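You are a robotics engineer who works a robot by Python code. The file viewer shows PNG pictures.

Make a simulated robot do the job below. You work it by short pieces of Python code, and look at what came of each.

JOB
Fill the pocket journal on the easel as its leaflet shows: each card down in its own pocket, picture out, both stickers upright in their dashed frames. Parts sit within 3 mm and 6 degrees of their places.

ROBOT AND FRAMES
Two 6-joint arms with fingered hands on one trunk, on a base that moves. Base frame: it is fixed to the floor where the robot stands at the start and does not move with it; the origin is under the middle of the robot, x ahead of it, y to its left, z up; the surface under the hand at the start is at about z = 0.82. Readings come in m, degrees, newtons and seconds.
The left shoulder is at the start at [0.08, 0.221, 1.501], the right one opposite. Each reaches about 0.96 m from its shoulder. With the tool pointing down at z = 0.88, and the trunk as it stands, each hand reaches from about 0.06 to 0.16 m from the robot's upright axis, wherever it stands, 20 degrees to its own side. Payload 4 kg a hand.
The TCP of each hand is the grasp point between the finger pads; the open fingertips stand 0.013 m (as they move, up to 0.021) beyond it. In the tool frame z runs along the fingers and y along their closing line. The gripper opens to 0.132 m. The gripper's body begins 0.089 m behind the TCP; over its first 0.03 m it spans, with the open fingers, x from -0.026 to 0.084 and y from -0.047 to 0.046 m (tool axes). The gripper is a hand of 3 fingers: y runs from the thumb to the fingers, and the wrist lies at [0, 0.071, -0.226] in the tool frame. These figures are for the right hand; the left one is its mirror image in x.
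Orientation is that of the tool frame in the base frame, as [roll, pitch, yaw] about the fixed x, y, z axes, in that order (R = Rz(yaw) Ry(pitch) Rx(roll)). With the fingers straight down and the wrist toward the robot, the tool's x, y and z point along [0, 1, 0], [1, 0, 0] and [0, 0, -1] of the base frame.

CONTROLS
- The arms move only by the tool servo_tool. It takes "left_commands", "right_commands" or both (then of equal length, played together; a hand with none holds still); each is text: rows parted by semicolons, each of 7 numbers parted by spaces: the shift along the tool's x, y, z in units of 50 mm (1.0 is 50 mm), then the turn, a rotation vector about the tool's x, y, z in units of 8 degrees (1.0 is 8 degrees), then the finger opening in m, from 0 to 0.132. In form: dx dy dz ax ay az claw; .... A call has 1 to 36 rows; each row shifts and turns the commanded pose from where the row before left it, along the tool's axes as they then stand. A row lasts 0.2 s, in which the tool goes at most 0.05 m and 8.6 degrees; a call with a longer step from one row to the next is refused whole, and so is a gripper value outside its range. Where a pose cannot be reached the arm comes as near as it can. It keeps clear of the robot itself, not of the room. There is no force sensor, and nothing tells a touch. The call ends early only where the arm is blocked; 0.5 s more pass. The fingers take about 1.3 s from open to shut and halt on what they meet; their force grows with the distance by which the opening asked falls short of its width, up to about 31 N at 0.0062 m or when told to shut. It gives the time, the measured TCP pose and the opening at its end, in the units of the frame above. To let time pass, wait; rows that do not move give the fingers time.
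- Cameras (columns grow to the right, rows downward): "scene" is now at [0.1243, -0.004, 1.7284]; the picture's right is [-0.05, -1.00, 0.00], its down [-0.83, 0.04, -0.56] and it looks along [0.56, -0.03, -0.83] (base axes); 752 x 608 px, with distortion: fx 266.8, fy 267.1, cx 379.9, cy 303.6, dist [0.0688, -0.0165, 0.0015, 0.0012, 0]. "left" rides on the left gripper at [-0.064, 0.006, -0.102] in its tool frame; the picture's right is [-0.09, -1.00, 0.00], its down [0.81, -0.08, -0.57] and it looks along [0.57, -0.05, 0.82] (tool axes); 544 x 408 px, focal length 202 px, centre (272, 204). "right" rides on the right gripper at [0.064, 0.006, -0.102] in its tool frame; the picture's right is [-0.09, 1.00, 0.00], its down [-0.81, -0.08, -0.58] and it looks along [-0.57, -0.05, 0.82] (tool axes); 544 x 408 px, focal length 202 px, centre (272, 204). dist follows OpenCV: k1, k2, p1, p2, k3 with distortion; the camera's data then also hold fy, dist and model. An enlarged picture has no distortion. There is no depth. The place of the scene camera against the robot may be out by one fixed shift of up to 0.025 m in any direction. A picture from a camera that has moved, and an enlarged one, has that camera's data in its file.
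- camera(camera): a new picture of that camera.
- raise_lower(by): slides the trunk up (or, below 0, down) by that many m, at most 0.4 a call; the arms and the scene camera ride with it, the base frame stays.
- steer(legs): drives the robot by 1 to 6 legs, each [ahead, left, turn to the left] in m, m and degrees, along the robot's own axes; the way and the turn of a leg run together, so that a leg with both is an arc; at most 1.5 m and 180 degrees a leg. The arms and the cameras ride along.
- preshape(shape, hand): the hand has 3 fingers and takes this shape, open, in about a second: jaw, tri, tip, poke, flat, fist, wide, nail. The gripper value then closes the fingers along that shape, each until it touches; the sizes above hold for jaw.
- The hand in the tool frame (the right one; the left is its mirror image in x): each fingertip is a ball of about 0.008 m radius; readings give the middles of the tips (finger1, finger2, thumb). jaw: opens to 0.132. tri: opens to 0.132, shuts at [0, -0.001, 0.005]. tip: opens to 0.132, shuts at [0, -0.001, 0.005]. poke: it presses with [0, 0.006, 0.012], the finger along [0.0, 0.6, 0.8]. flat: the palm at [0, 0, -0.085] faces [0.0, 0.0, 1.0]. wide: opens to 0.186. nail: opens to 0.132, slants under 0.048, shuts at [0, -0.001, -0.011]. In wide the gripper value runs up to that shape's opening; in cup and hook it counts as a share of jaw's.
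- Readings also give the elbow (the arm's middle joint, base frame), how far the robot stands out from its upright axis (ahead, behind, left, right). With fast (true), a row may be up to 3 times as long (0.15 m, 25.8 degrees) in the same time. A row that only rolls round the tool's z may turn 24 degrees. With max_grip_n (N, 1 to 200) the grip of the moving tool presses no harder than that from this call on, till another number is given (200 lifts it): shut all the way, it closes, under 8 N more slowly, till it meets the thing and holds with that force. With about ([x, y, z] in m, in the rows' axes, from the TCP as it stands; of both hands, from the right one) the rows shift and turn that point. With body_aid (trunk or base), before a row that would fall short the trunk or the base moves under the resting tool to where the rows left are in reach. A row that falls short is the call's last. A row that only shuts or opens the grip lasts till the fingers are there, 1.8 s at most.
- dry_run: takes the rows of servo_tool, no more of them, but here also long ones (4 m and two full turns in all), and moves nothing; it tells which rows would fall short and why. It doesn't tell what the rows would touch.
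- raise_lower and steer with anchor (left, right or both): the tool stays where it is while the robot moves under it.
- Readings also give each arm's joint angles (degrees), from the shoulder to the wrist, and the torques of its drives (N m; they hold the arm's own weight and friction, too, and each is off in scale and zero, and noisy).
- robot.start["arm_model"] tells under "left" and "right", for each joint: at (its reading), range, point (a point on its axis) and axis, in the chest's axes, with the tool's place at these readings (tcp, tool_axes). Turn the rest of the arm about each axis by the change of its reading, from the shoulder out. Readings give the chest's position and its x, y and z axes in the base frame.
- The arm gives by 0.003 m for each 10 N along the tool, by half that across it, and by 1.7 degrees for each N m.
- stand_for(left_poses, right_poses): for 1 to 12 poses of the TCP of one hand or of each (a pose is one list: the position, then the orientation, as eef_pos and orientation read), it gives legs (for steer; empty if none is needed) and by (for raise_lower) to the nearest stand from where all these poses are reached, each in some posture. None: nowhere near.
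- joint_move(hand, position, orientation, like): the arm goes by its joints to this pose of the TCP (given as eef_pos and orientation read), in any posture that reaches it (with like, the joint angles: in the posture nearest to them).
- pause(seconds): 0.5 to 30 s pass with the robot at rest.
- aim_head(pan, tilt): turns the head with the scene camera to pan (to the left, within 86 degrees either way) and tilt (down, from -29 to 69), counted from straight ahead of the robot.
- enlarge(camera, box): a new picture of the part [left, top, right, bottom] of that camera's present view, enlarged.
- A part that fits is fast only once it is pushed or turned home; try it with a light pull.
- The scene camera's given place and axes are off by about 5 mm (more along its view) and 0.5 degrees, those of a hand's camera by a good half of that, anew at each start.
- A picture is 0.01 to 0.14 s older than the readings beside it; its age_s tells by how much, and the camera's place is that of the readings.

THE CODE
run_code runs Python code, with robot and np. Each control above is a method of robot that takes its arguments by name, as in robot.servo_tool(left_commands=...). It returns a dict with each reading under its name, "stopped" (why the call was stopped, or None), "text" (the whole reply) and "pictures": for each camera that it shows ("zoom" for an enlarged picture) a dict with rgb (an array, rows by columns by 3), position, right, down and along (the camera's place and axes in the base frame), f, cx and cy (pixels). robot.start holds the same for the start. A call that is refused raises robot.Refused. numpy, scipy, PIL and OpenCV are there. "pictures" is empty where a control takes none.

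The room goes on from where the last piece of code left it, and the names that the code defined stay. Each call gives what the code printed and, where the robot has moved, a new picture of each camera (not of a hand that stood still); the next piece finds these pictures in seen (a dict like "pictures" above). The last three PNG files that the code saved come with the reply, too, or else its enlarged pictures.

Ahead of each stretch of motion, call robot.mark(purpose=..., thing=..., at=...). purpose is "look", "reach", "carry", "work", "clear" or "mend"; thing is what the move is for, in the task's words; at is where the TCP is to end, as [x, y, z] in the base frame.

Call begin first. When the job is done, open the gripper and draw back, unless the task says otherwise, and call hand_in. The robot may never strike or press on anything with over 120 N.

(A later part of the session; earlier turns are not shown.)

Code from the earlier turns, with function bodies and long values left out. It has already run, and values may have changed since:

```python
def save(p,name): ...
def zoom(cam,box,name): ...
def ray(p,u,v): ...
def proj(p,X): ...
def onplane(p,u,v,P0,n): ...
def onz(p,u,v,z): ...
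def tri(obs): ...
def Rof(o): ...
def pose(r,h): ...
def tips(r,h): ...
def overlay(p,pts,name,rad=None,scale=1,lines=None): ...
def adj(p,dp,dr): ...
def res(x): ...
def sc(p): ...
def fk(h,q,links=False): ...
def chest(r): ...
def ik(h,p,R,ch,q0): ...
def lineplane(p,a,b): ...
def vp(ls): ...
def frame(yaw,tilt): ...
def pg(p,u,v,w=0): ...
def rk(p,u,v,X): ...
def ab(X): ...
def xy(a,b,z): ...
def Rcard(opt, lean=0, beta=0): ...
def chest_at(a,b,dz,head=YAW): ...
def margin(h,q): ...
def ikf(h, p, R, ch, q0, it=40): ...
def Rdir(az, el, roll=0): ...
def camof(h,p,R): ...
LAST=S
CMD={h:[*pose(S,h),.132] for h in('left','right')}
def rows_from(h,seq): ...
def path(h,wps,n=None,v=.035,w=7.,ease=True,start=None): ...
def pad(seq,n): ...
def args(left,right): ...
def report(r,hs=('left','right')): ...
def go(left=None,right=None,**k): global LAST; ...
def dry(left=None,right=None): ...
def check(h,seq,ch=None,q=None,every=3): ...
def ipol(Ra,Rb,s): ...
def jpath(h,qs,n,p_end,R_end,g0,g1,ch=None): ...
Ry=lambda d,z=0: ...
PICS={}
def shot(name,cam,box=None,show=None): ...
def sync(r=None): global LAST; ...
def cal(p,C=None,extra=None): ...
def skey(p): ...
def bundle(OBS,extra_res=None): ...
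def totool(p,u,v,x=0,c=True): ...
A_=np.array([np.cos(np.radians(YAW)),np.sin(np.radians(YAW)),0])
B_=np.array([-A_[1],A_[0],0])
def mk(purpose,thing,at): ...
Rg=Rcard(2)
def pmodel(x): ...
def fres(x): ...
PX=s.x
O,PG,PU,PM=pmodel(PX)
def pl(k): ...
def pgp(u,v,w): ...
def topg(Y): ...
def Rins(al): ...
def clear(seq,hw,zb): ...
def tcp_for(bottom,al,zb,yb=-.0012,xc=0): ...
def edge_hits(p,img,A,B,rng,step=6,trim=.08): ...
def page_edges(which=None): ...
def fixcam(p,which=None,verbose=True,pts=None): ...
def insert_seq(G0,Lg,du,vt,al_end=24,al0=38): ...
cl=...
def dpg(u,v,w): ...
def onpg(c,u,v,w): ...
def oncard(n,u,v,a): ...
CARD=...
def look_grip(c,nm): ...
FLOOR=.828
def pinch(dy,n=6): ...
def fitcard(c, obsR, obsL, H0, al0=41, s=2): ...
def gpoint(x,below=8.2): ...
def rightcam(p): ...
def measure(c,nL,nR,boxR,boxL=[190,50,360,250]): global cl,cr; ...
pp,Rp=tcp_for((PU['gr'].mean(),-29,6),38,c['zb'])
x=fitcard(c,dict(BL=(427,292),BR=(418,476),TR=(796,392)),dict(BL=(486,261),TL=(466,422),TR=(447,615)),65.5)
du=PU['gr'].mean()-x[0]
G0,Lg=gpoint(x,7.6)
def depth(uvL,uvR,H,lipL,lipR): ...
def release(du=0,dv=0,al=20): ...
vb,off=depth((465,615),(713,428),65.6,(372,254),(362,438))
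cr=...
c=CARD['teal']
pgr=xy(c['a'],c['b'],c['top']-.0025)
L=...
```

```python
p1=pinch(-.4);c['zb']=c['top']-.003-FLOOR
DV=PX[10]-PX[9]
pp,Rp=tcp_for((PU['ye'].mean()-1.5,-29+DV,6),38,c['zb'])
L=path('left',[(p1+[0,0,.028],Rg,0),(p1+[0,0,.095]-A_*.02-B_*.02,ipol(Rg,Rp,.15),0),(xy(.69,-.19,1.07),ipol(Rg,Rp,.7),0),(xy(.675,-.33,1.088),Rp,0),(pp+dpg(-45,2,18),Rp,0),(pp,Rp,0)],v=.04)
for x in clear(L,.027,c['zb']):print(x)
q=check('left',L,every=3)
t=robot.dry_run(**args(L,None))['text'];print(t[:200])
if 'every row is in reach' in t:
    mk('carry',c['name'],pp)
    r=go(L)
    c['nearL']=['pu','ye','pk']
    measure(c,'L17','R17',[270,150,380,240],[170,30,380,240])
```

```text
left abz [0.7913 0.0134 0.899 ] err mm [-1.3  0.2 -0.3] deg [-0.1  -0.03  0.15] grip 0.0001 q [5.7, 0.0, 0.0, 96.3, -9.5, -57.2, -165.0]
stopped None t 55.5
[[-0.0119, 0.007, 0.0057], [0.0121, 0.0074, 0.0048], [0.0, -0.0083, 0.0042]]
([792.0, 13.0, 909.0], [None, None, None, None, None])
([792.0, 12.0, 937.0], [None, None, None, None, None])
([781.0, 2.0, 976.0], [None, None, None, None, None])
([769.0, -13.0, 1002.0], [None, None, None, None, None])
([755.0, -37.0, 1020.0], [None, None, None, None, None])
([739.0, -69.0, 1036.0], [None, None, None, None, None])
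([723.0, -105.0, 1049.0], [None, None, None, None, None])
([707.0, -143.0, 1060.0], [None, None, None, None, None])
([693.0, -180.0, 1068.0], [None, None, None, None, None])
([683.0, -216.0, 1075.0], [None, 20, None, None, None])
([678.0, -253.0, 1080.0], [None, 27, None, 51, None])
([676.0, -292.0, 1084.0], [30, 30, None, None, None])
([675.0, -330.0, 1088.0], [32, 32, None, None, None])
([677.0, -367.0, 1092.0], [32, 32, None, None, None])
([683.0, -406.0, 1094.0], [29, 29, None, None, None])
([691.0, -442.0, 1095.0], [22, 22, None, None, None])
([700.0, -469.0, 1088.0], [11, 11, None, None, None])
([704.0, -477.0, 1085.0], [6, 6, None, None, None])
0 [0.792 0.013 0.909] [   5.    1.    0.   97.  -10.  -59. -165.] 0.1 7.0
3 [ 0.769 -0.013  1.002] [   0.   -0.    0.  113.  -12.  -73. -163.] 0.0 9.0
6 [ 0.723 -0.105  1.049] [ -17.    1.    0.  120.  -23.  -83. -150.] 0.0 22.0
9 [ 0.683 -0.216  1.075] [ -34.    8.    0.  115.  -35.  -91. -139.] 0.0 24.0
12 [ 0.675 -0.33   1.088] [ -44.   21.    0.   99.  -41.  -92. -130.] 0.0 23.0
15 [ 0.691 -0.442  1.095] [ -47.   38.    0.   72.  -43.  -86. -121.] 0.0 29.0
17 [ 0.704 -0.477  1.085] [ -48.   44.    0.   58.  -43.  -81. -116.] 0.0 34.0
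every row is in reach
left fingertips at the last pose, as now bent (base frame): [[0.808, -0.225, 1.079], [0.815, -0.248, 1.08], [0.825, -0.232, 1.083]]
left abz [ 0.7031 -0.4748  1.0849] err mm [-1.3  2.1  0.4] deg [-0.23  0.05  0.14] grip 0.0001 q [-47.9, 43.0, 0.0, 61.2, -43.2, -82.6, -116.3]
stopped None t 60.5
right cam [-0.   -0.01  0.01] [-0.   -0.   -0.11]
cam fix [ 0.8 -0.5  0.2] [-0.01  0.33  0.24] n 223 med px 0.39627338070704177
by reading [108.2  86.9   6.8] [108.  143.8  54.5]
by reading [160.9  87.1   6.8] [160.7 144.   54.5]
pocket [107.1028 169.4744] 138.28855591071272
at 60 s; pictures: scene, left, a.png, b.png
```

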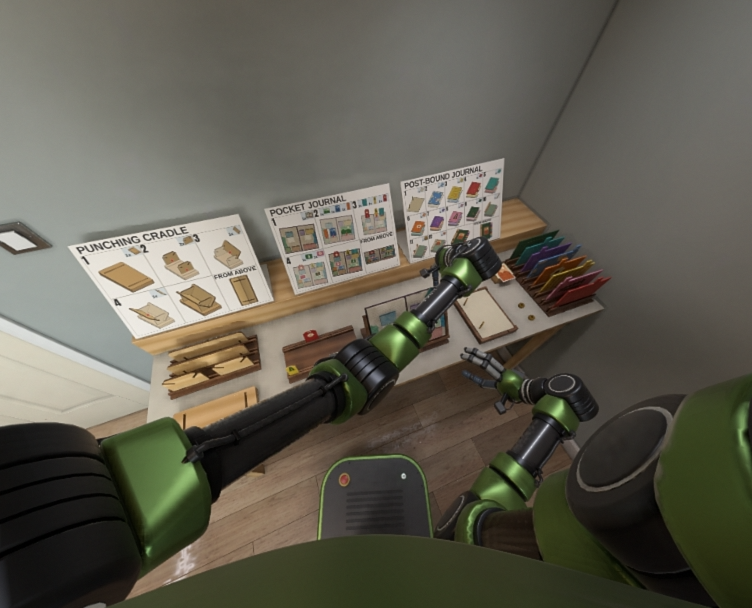

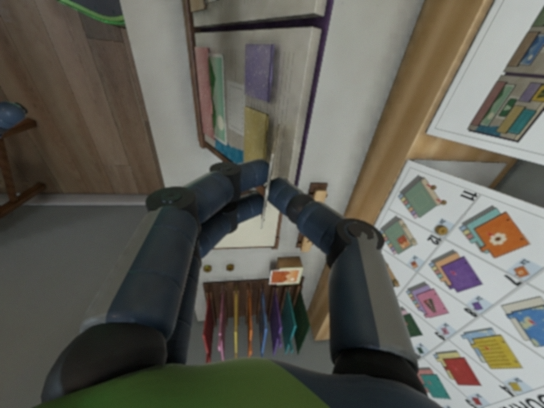

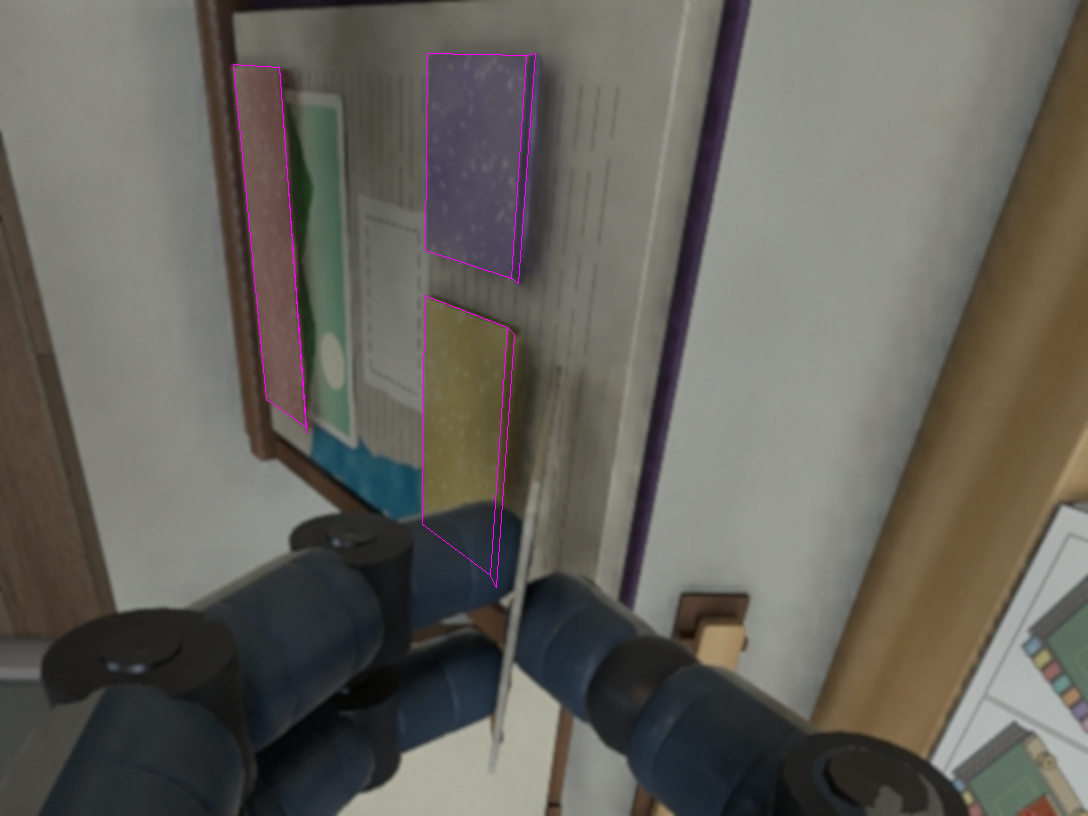

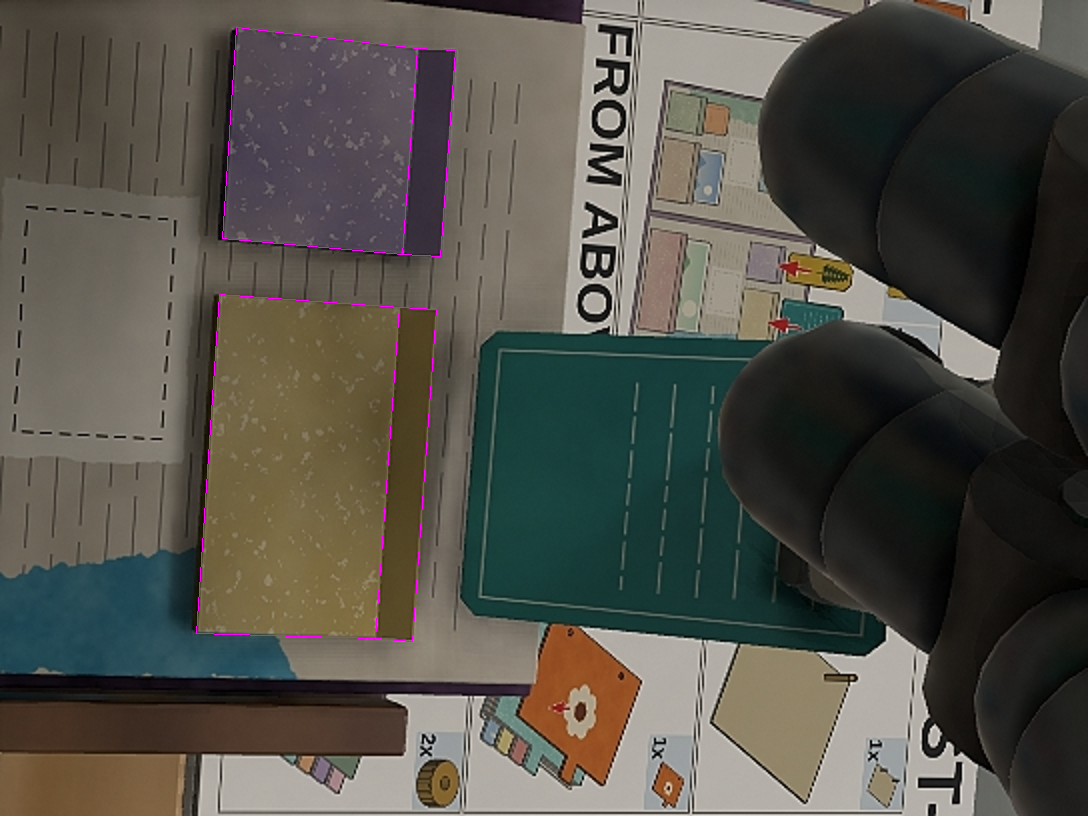

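```python
x=fitcard(c,dict(BL=(482,331.5),BR=(460,613.5),TR=(884,658)),dict(BL=(559,366),TL=(535,481),TR=(492,780)),74)
du=PU['ye'].mean()-x[0];print(du)
if abs(du)<5:
    G0,Lg=gpoint(x,7.8)
    r=go(insert_seq(G0,Lg,du-(1.3 if du<1 else 0.5),-44.6+DV))
    measure(c,'L18','R18',[270,150,380,240],[170,30,380,240])
```

```text
bottom middle [137.2  89.    3.2] angle [41.6 -1.7 -1.2] H 73.9 res [ 0.   1.3  0.  -1.5 -0.2 -0.8 -0.4 -0.1 -1.   2.1  1.1  0.3]
1.1230527716139704
left abz [ 0.7173 -0.4767  1.0706] err mm [-0.4  1.   1.7] deg [-0.16  0.17  0.04] grip 0.0001 q [-46.7, 44.3, 0.0, 56.4, -43.1, -79.5, -114.7]
stopped None t 62.1
right cam [ 0.02 -0.   -0.01] [ 0.    0.   -0.11]
cam fix [ 1.2 -1.2 -0.1] [-0.01  0.03  0.2 ] n 227 med px 0.4449384777042929
by reading [110.1  81.6 -12.5] [110.  138.6  35.1]
by reading [162.8  81.7 -12.5] [162.7 138.7  35.1]
pocket [107.1028 169.4744] 138.28855591071272
at 62 s; pictures: scene, left, a.png, b.png
```

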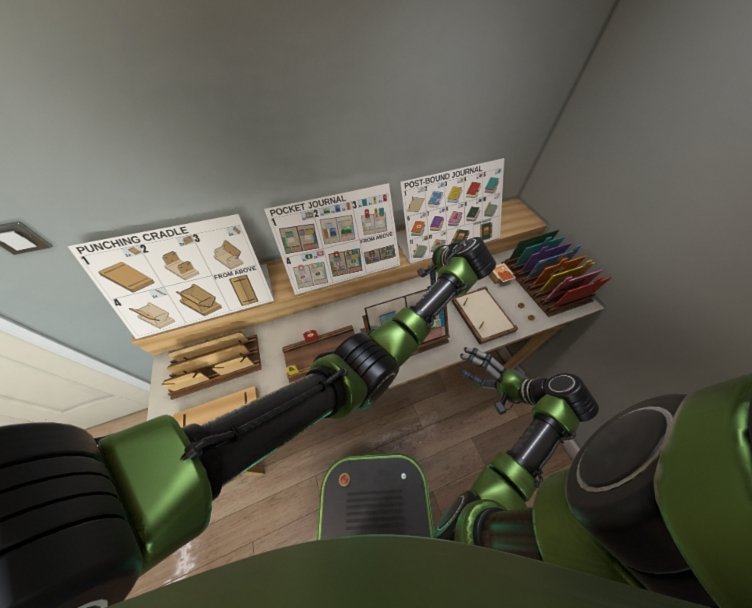

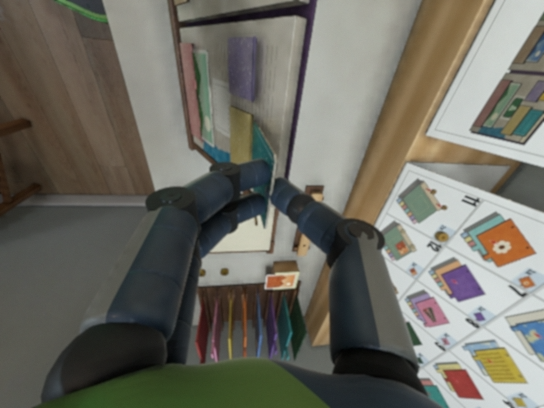

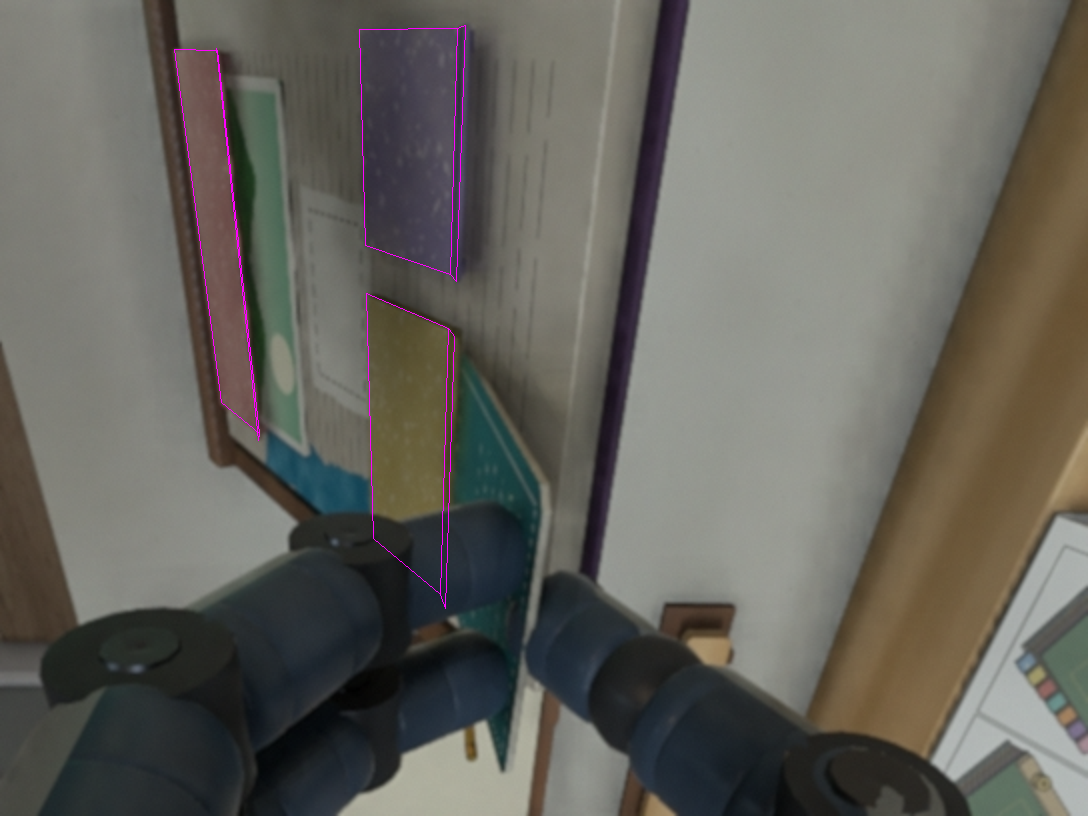

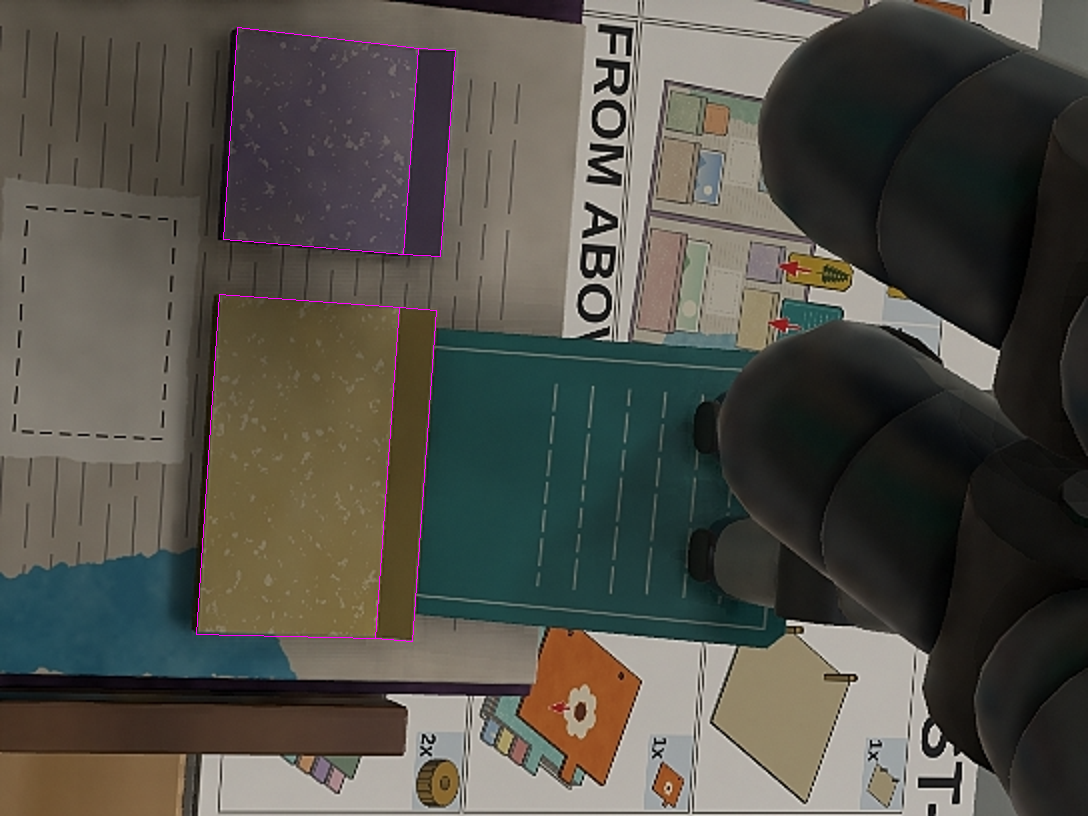

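```python
vb,off=depth((506,778),(784,648),73.9,(436,329),(416,614));print(vb-DV)
if abs(off)<2 and vb-DV<-41.5:
    release(-off if abs(off)>.7 else 0,min(0,-44.4-(vb-DV)) if vb-DV>-43.4 else 0)
    shot('R19','right',[240,135,380,240],'c.png');cr=rightcam(PICS['R19'])
```

```text
top corner [165.1 139.2  32. ] [0.2, 0.2] angle 25.2 bottom v 72.4 [110.7  78.8   4.6] [164.5  79.    4.6] off -0.7
-43.684501610239934
left abz [ 0.7122 -0.4753  1.106 ] err mm [1.4 1.  0.8] deg [-0.19 -0.05  0.14] grip 0.0106 q [-47.2, 44.3, 0.0, 62.6, -42.7, -84.1, -118.6]
stopped None t 64.9
right cam [-0.29 -0.01  0.03] [ 0.   -0.01 -0.12]
at 65 s; pictures: scene, left, c.png
```

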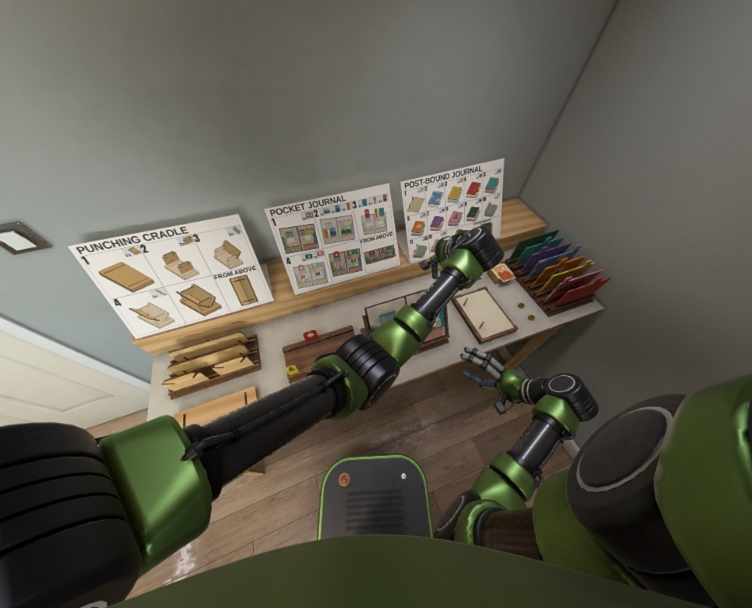

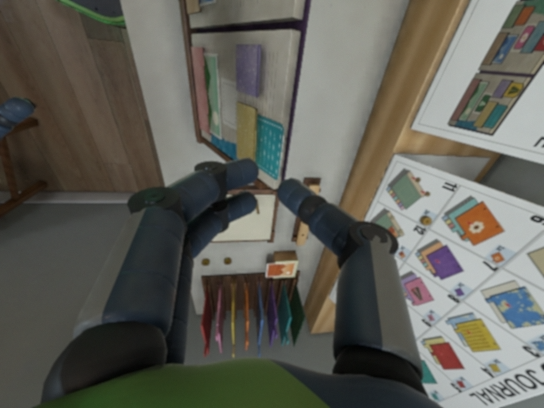

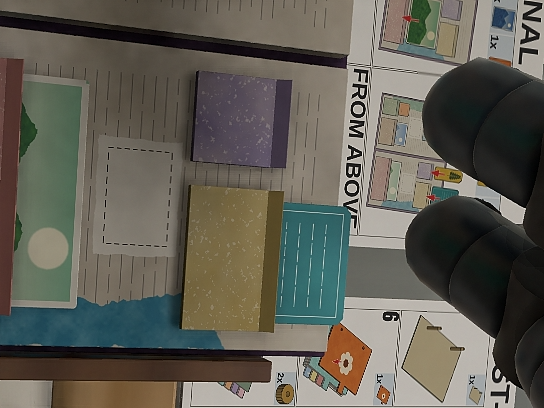

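```python
print(onpg(cr,350,213,1.3),onpg(cr,343,317,1.3),onpg(cr,284,203,1.3),onpg(cr,277,323,1.3))
c=CARD['yellow'];c['b']=.0178;pgr=xy(c['a'],c['b'],c['top']-.006)
L=path('left',[(xy(.69,-.36,1.105),Rp,.016),(xy(.68,-.17,1.05),ipol(Rp,Rg,.5),.02),(pgr+[0,0,.07]-B_*.025,Rg,.02),(pgr+[0,0,.03],Rg,.02),(pgr,Rg,.02)],v=.04)
print([x[1] for x in clear(L,0,0)][:9]);q=check('left',L,every=4)
t=robot.dry_run(**args(L,None))['text'];print(t[:100])
mk('reach',c['name'],pgr)
r=go(L);dy=look_grip(c,'L20')
```

```text
[114.5 113.5   1.3] [161.9 114.1   1.3] [112.1  80.6   1.3] [165.6  81.5   1.3]
[[None, None, None, None, None], [None, None, None, None, None], [None, None, None, None, None], [None, None, None, None, None], [None, None, None, None, None], [None, None, None, None, None], [None, None, None, None, None], [None, None, None, None, None], [None, None, None, None, None]]
0 [ 0.708 -0.466  1.105] [ -47.   43.    0.   64.  -43.  -84. -119.] 0.1 31.0
4 [ 0.686 -0.325  1.102] [ -42.   22.    0.   99.  -39.  -93. -132.] 0.0 22.0
8 [ 0.68  -0.178  1.053] [ -30.    3.    0.  118.  -31.  -88. -141.] 0.0 27.0
12 [ 0.691 -0.035  0.991] [  -7.  -10.    0.  122.  -17.  -74. -155.] 0.0 17.0
16 [0.692 0.018 0.9  ] [   2.  -14.    0.  110.  -12.  -58. -161.] 0.2 11.0
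every row is in reach
left fingertips at the last pose, as now bent (base frame): [[0.635, 0.239, 0.
left abz [0.6911 0.0192 0.8983] err mm [-1.6  1.  -1.4] deg [-0.22 -0.28  0.45] grip 0.0177 q [2.2, -15.1, 0.0, 110.7, -12.3, -57.2, -160.4]
stopped None t 69.6
card edge at tool y [-0.4 -0.3 -0.3]
at 70 s; pictures: scene, left, a.png
```

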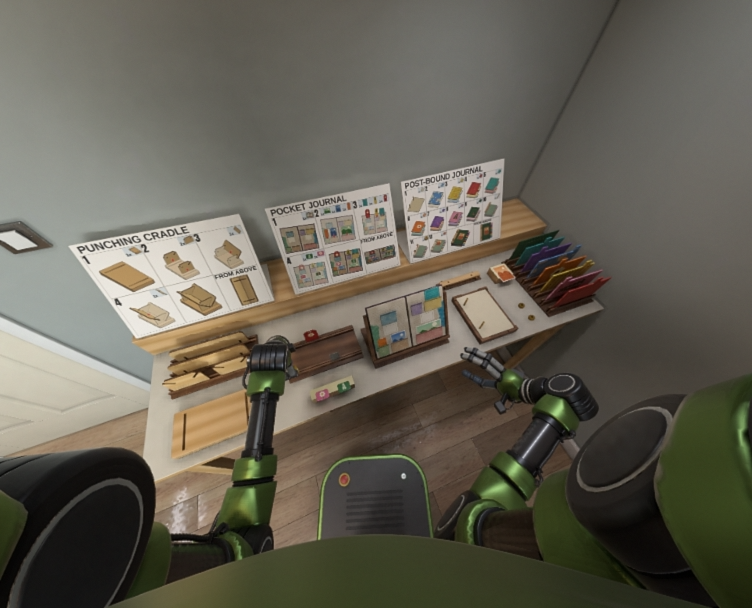

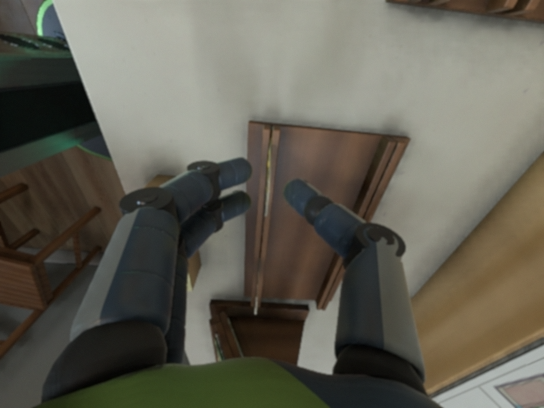

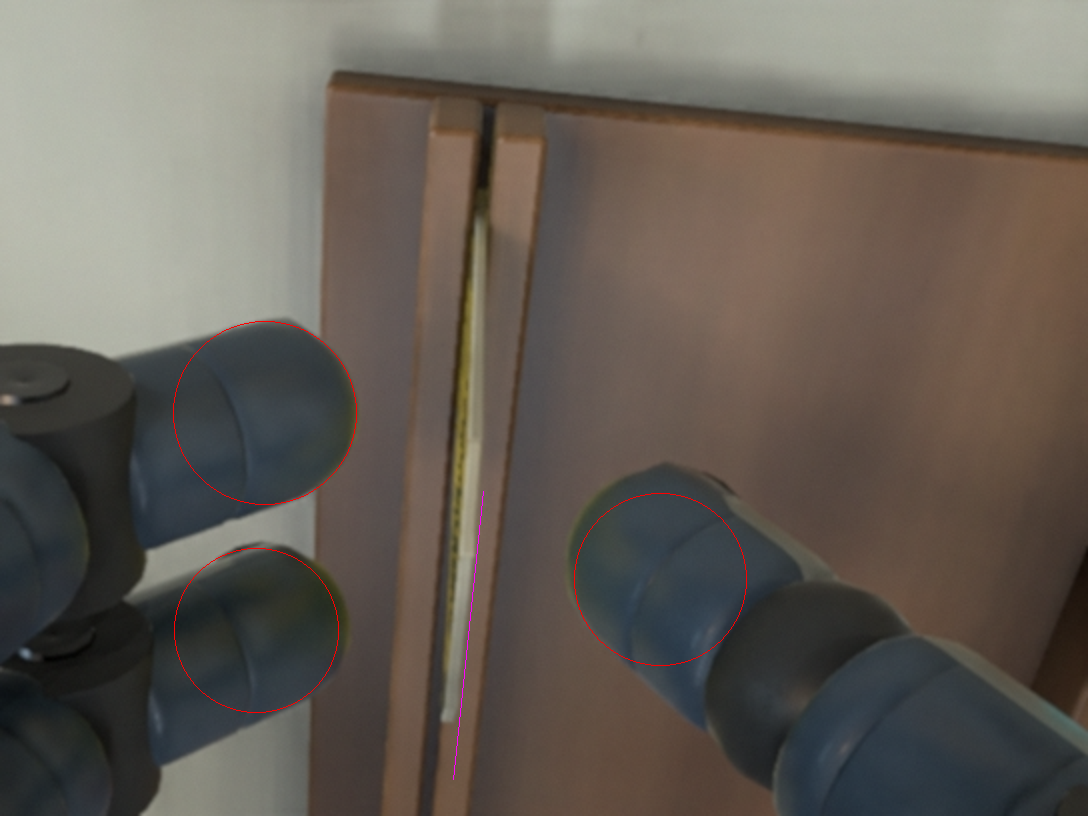

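```python
p,R,g=CMD['left'];p1=p-B_*.001
go([(p1,R,.01),(p1,R,0.)],max_grip_n=6);c['zb']=c['top']-.007-FLOOR
pp,Rp=tcp_for((PU['pu'].mean()-.5,-29+DV,6.5),38,c['zb'])
L=path('left',[(p1+[0,0,.028],Rg,0),(p1+[0,0,.09]-A_*.005-B_*.03,ipol(Rg,Rp,.15),0),(xy(.675,-.17,1.065),ipol(Rg,Rp,.7),0),(xy(.675,-.29,1.088),Rp,0),(pp+dpg(-45,2,18),Rp,0),(pp,Rp,0)],v=.04)
for x in clear(L,.015,c['zb'])[6:]:print(x)
t=robot.dry_run(**args(L,None))['text'];print(t[:60])
if 'every row is in reach' in t:
    mk('carry',c['name'],pp)
    r=go(L)
    c['nearL']=['pu','ye','pk','bl','br']
    measure(c,'L21','R21',[275,125,375,205],[170,30,380,240])
```

```text
left abz [0.692  0.018  0.8988] err mm [-0.6  1.  -0.9] deg [-0.22 -0.28  0.45] grip 0.0 q [1.9, -15.0, 0.0, 110.7, -12.4, -57.4, -160.2]
stopped None t 71.7
([677.0, -125.0, 1051.0], [None, None, None, None, None])
([675.0, -162.0, 1063.0], [None, None, None, None, None])
([674.0, -198.0, 1072.0], [None, None, None, None, None])
([673.0, -235.0, 1080.0], [None, 30, None, 55, None])
([674.0, -273.0, 1086.0], [32, 32, None, None, None])
([677.0, -310.0, 1090.0], [32, 32, None, None, None])
([683.0, -347.0, 1094.0], [29, 29, None, None, None])
([691.0, -383.0, 1095.0], [22, 22, None, None, None])
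([700.0, -410.0, 1088.0], [11, 11, None, None, None])
([703.0, -418.0, 1085.0], [7, 7, None, None, None])
every row is in reach
left fingertips at the last pose, as n
left abz [ 0.7041 -0.419   1.0859] err mm [ 1.3 -0.5  1.2] deg [-0.32  0.01  0.34] grip 0.0 q [-45.6, 33.9, 0.0, 77.6, -41.9, -86.6, -122.6]
stopped None t 76.1
right cam [-0.01 -0.02  0.01] [ 0.   -0.   -0.08]
cam fix [-0.2 -0.1  0.1] [0.1  0.26 0.27] n 200 med px 0.5000900530099948
by reading [63.7 88.4  6.3] [ 63.4 145.3  54. ]
by reading [94.1 88.7  6.3] [ 93.8 145.5  53.9]
pocket [59.1569 97.1012] 78.12905675867114
at 76 s; pictures: scene, left, a.png, b.png
```

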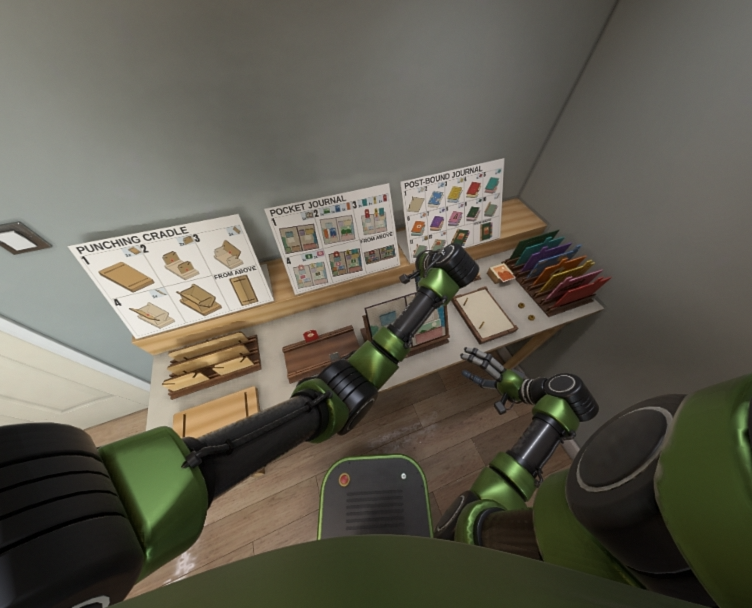

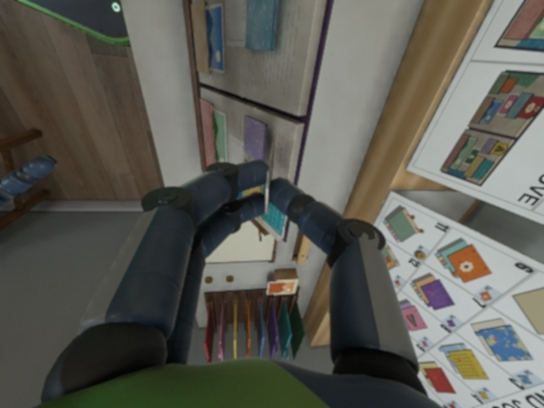

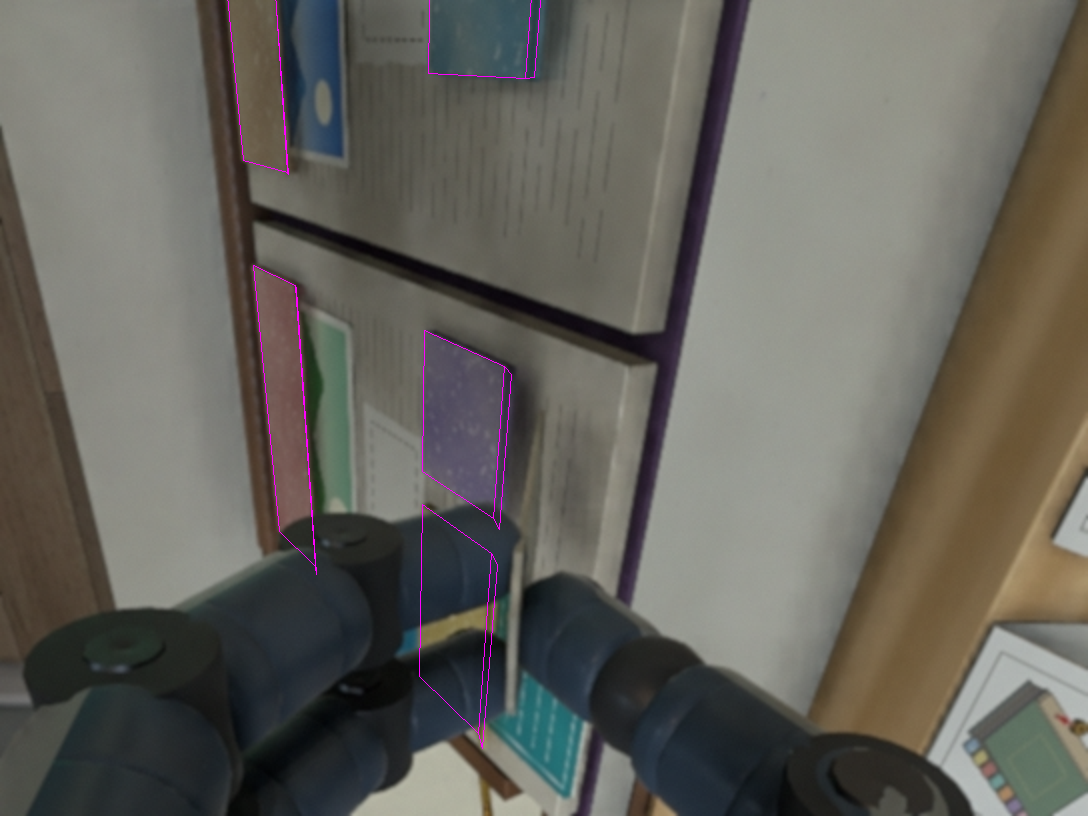

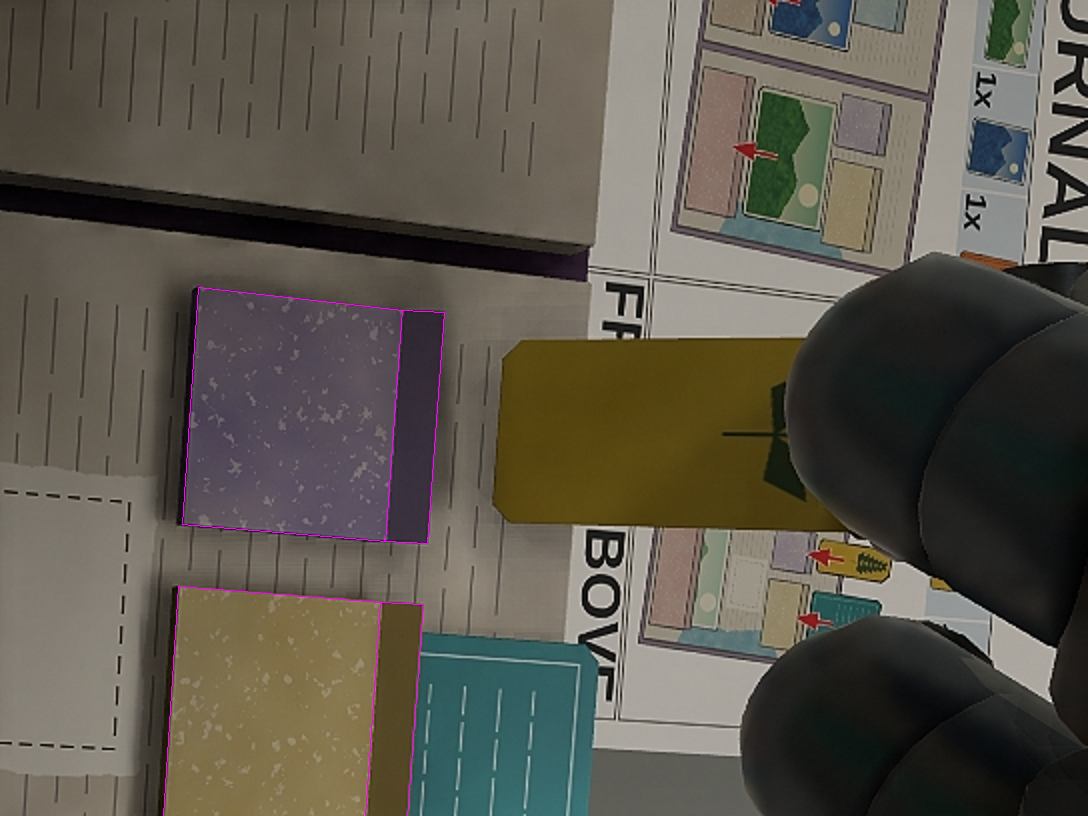

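```python
c['extra']=lambda W,H:dict(SL=(-W,H-7),T2=(8.2,H))
x=fitcard(c,dict(BL=(504,340.5),BR=(492,522)),dict(BL=(542,407),SL=(519,540),T2=(510,712)),77.7)
du=PU['pu'].mean()-x[0];print(du,LAST['left_fingertips'])
if abs(du)<5:
    G0,Lg=gpoint(x,11.8)
    r=go(insert_seq(G0,Lg,du-(1.0 if du<1 else 0.3),-44.8+DV))
    measure(c,'L22','R22',[275,125,375,205],[170,30,380,240])
```

```text
bottom middle [77.7 89.6  5.5] angle [40.4  0.7  0.7] H 78.2 res [ 0.3 -0.6 -0.2  0.9 -0.2 -0.5  1.2  0.6 -1.1 -1.4]
0.4515792624982282 [[-0.0123, 0.0077, 0.0053], [0.0129, 0.006, 0.0048], [-0.0002, -0.0085, 0.0038]]
left abz [ 0.7176 -0.4162  1.069 ] err mm [0.1 1.3 1.9] deg [-0.32  0.01  0.34] grip 0.0 q [-44.2, 34.0, 0.0, 74.5, -41.5, -83.5, -121.6]
stopped None t 78.0
right cam [-0.   -0.02  0.02] [ 0.   -0.   -0.08]
cam fix [ 0.7 -0.6  0.1] [0.06 0.31 0.39] n 214 med px 0.485918235051078
by reading [ 60.9  80.5 -13.8] [ 60.6 137.3  33.9]
by reading [ 91.3  80.7 -13.8] [ 91.  137.6  33.8]
pocket [59.1569 97.1012] 78.12905675867114
at 78 s; pictures: scene, left, a.png, b.png
```

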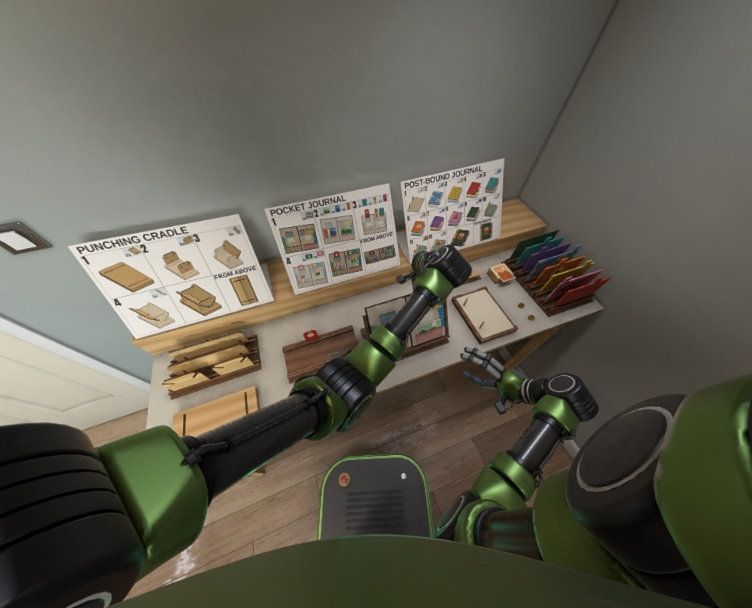

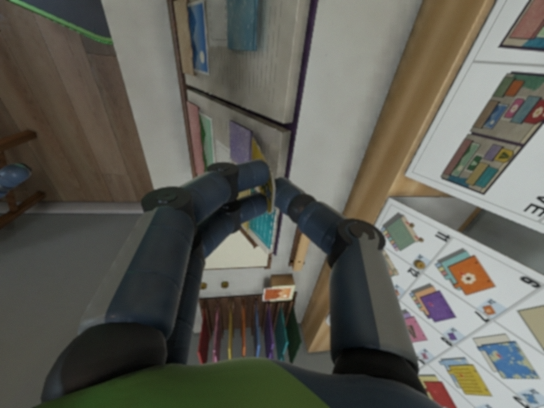

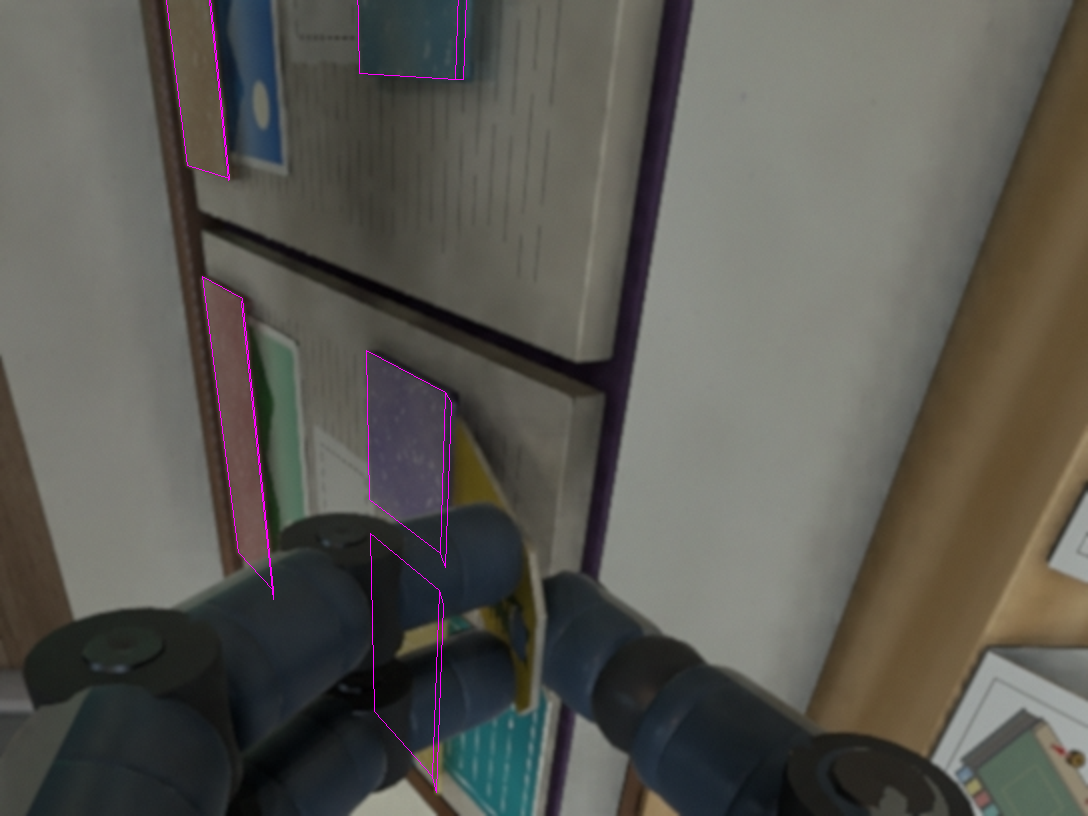

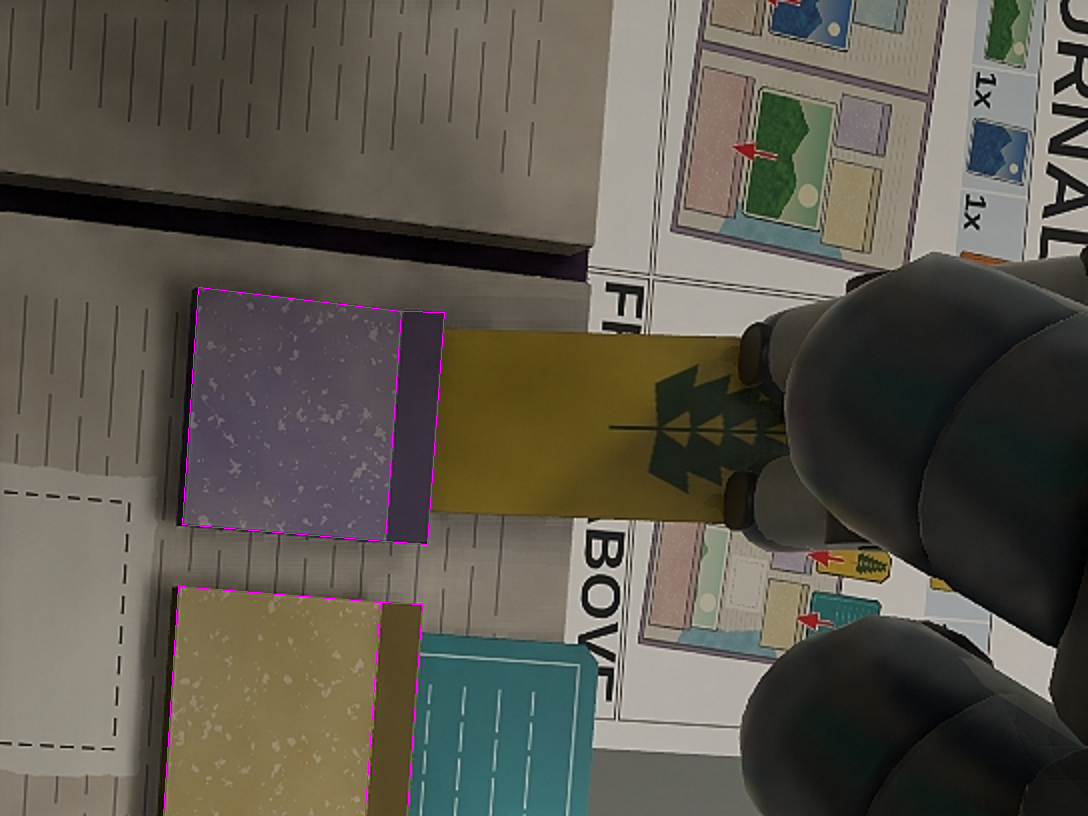

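```python
c21=rightcam(PICS['R21']);a=np.radians(x[3]);nrm=PG@np.array([0,-np.sin(a),np.cos(a)])
st=np.linalg.norm((topg(onplane(c21,723/2,434/2,pgp(*x[:3]),nrm))-x[:3])[1:]);print('stem from bottom',st)
t=onpg(cr,610/2,428/2,1.2+st*np.sin(np.radians(24)));vb=t[1]-st*np.cos(np.radians(24));print(t,vb-DV)
a,b=onpg(cr,443/2,329/2,4.6),onpg(cr,431/2,511/2,4.6);off=(a[0]+b[0])/2-PU['pu'].mean();print(a,b,off)
def release(du=0,dv=0,al=20,s=14):
    p,R,g=CMD['left'];p1=p+dpg(du,dv,0);a=np.radians(al);pe=p1+dpg(-2,s+14,s*.35+19)
    mk('clear',c['name'],pe)
    first=[(p1,R,0.)] if abs(du)+abs(dv)>0 else []
    return go(first+[(p1,R,.008)]+path('left',[(p1+dpg(0,s*np.cos(a),s*np.sin(a)),R,.008),(pe,R,.012)],v=.007,start=(p1,R,.008)))
if abs(off)<2.5 and vb-DV<-41.5:
    release(-off*1.3,min(0,-44.4-(vb-DV)) if vb-DV>-43.4 else 0,s=18)
    shot('R23','right',[240,135,380,240],'c.png');cr=rightcam(PICS['R23'])
```

```text
right cam [-0.01 -0.02  0.01] [ 0.   -0.   -0.08]
stem from bottom 35.65042153376432
[ 76.8 104.2  15.7] -44.40711584204706
[61.7 78.6  4.6] [91.6 78.9  4.6] -1.4790567586711347
left abz [ 0.7118 -0.4167  1.109 ] err mm [0.4 0.9 1.6] deg [-0.29 -0.08  0.44] grip 0.0129 q [-44.7, 35.3, 0.0, 79.2, -41.5, -88.2, -125.1]
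stopped None t 81.2
right cam [-0.07 -0.03  0.03] [ 0.   -0.   -0.09]
at 81 s; pictures: scene, left, c.png
```

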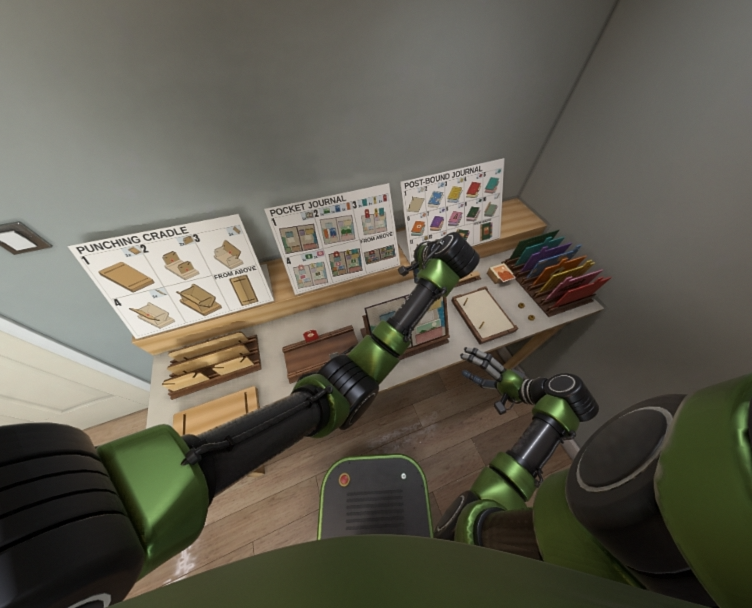

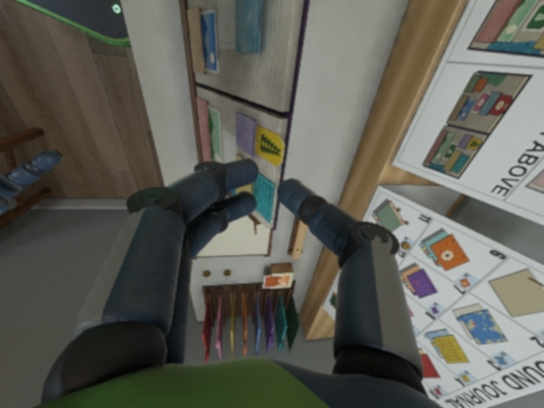

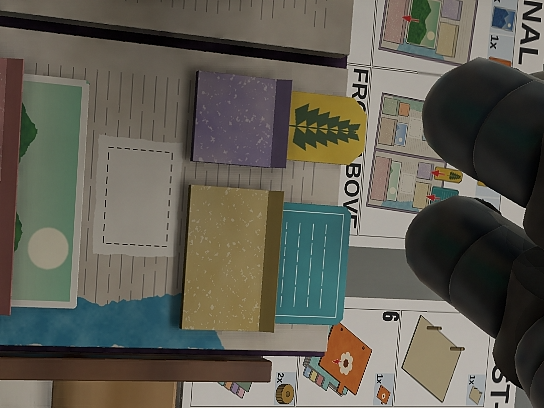

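```python
print(onpg(cr,366,112,1.3),onpg(cr,364,149,1.3),onpg(cr,292,91,1.3),onpg(cr,287,159,1.3))
c=CARD['red'];pgr=xy(c['a'],c['b'],c['top']-.005)
L=path('left',[(xy(.715,-.31,1.11),Rp,.016),(xy(.745,-.17,1.065),ipol(Rp,Rg,.5),.02),(pgr+[0,0,.075]-B_*.012-A_*.005,Rg,.02),(pgr+[0,0,.03],Rg,.02),(pgr,Rg,.02)],v=.04)
print([x[0] for x in clear(L,0,0)][:9])
t=robot.dry_run(**args(L,None))['text'];print(t[:60])
mk('reach',c['name'],pgr)
r=go(L);dy=look_grip(c,'L24')
```

```text
[ 68.6 117.6   1.3] [ 85.2 118.    1.3] [63.  80.5  1.3] [92.7 80.5  1.3]
[[711.0, -407.0, 1108.0], [710.0, -378.0, 1109.0], [712.0, -339.0, 1110.0], [716.0, -301.0, 1110.0], [723.0, -263.0, 1103.0], [730.0, -226.0, 1091.0], [739.0, -191.0, 1075.0], [749.0, -158.0, 1059.0], [763.0, -126.0, 1038.0]]
every row is in reach
left fingertips at the last pose, as n
left abz [ 0.7909 -0.0635  0.9087] err mm [-2.1  0.7  1.9] deg [-0.16 -0.16  0.25] grip 0.02 q [-5.2, 3.6, 0.0, 93.5, -17.1, -60.4, -152.8]
stopped None t 85.4
card edge at tool y [-0.6 -0.6 -0.6]
at 85 s; pictures: scene, left, a.png
```

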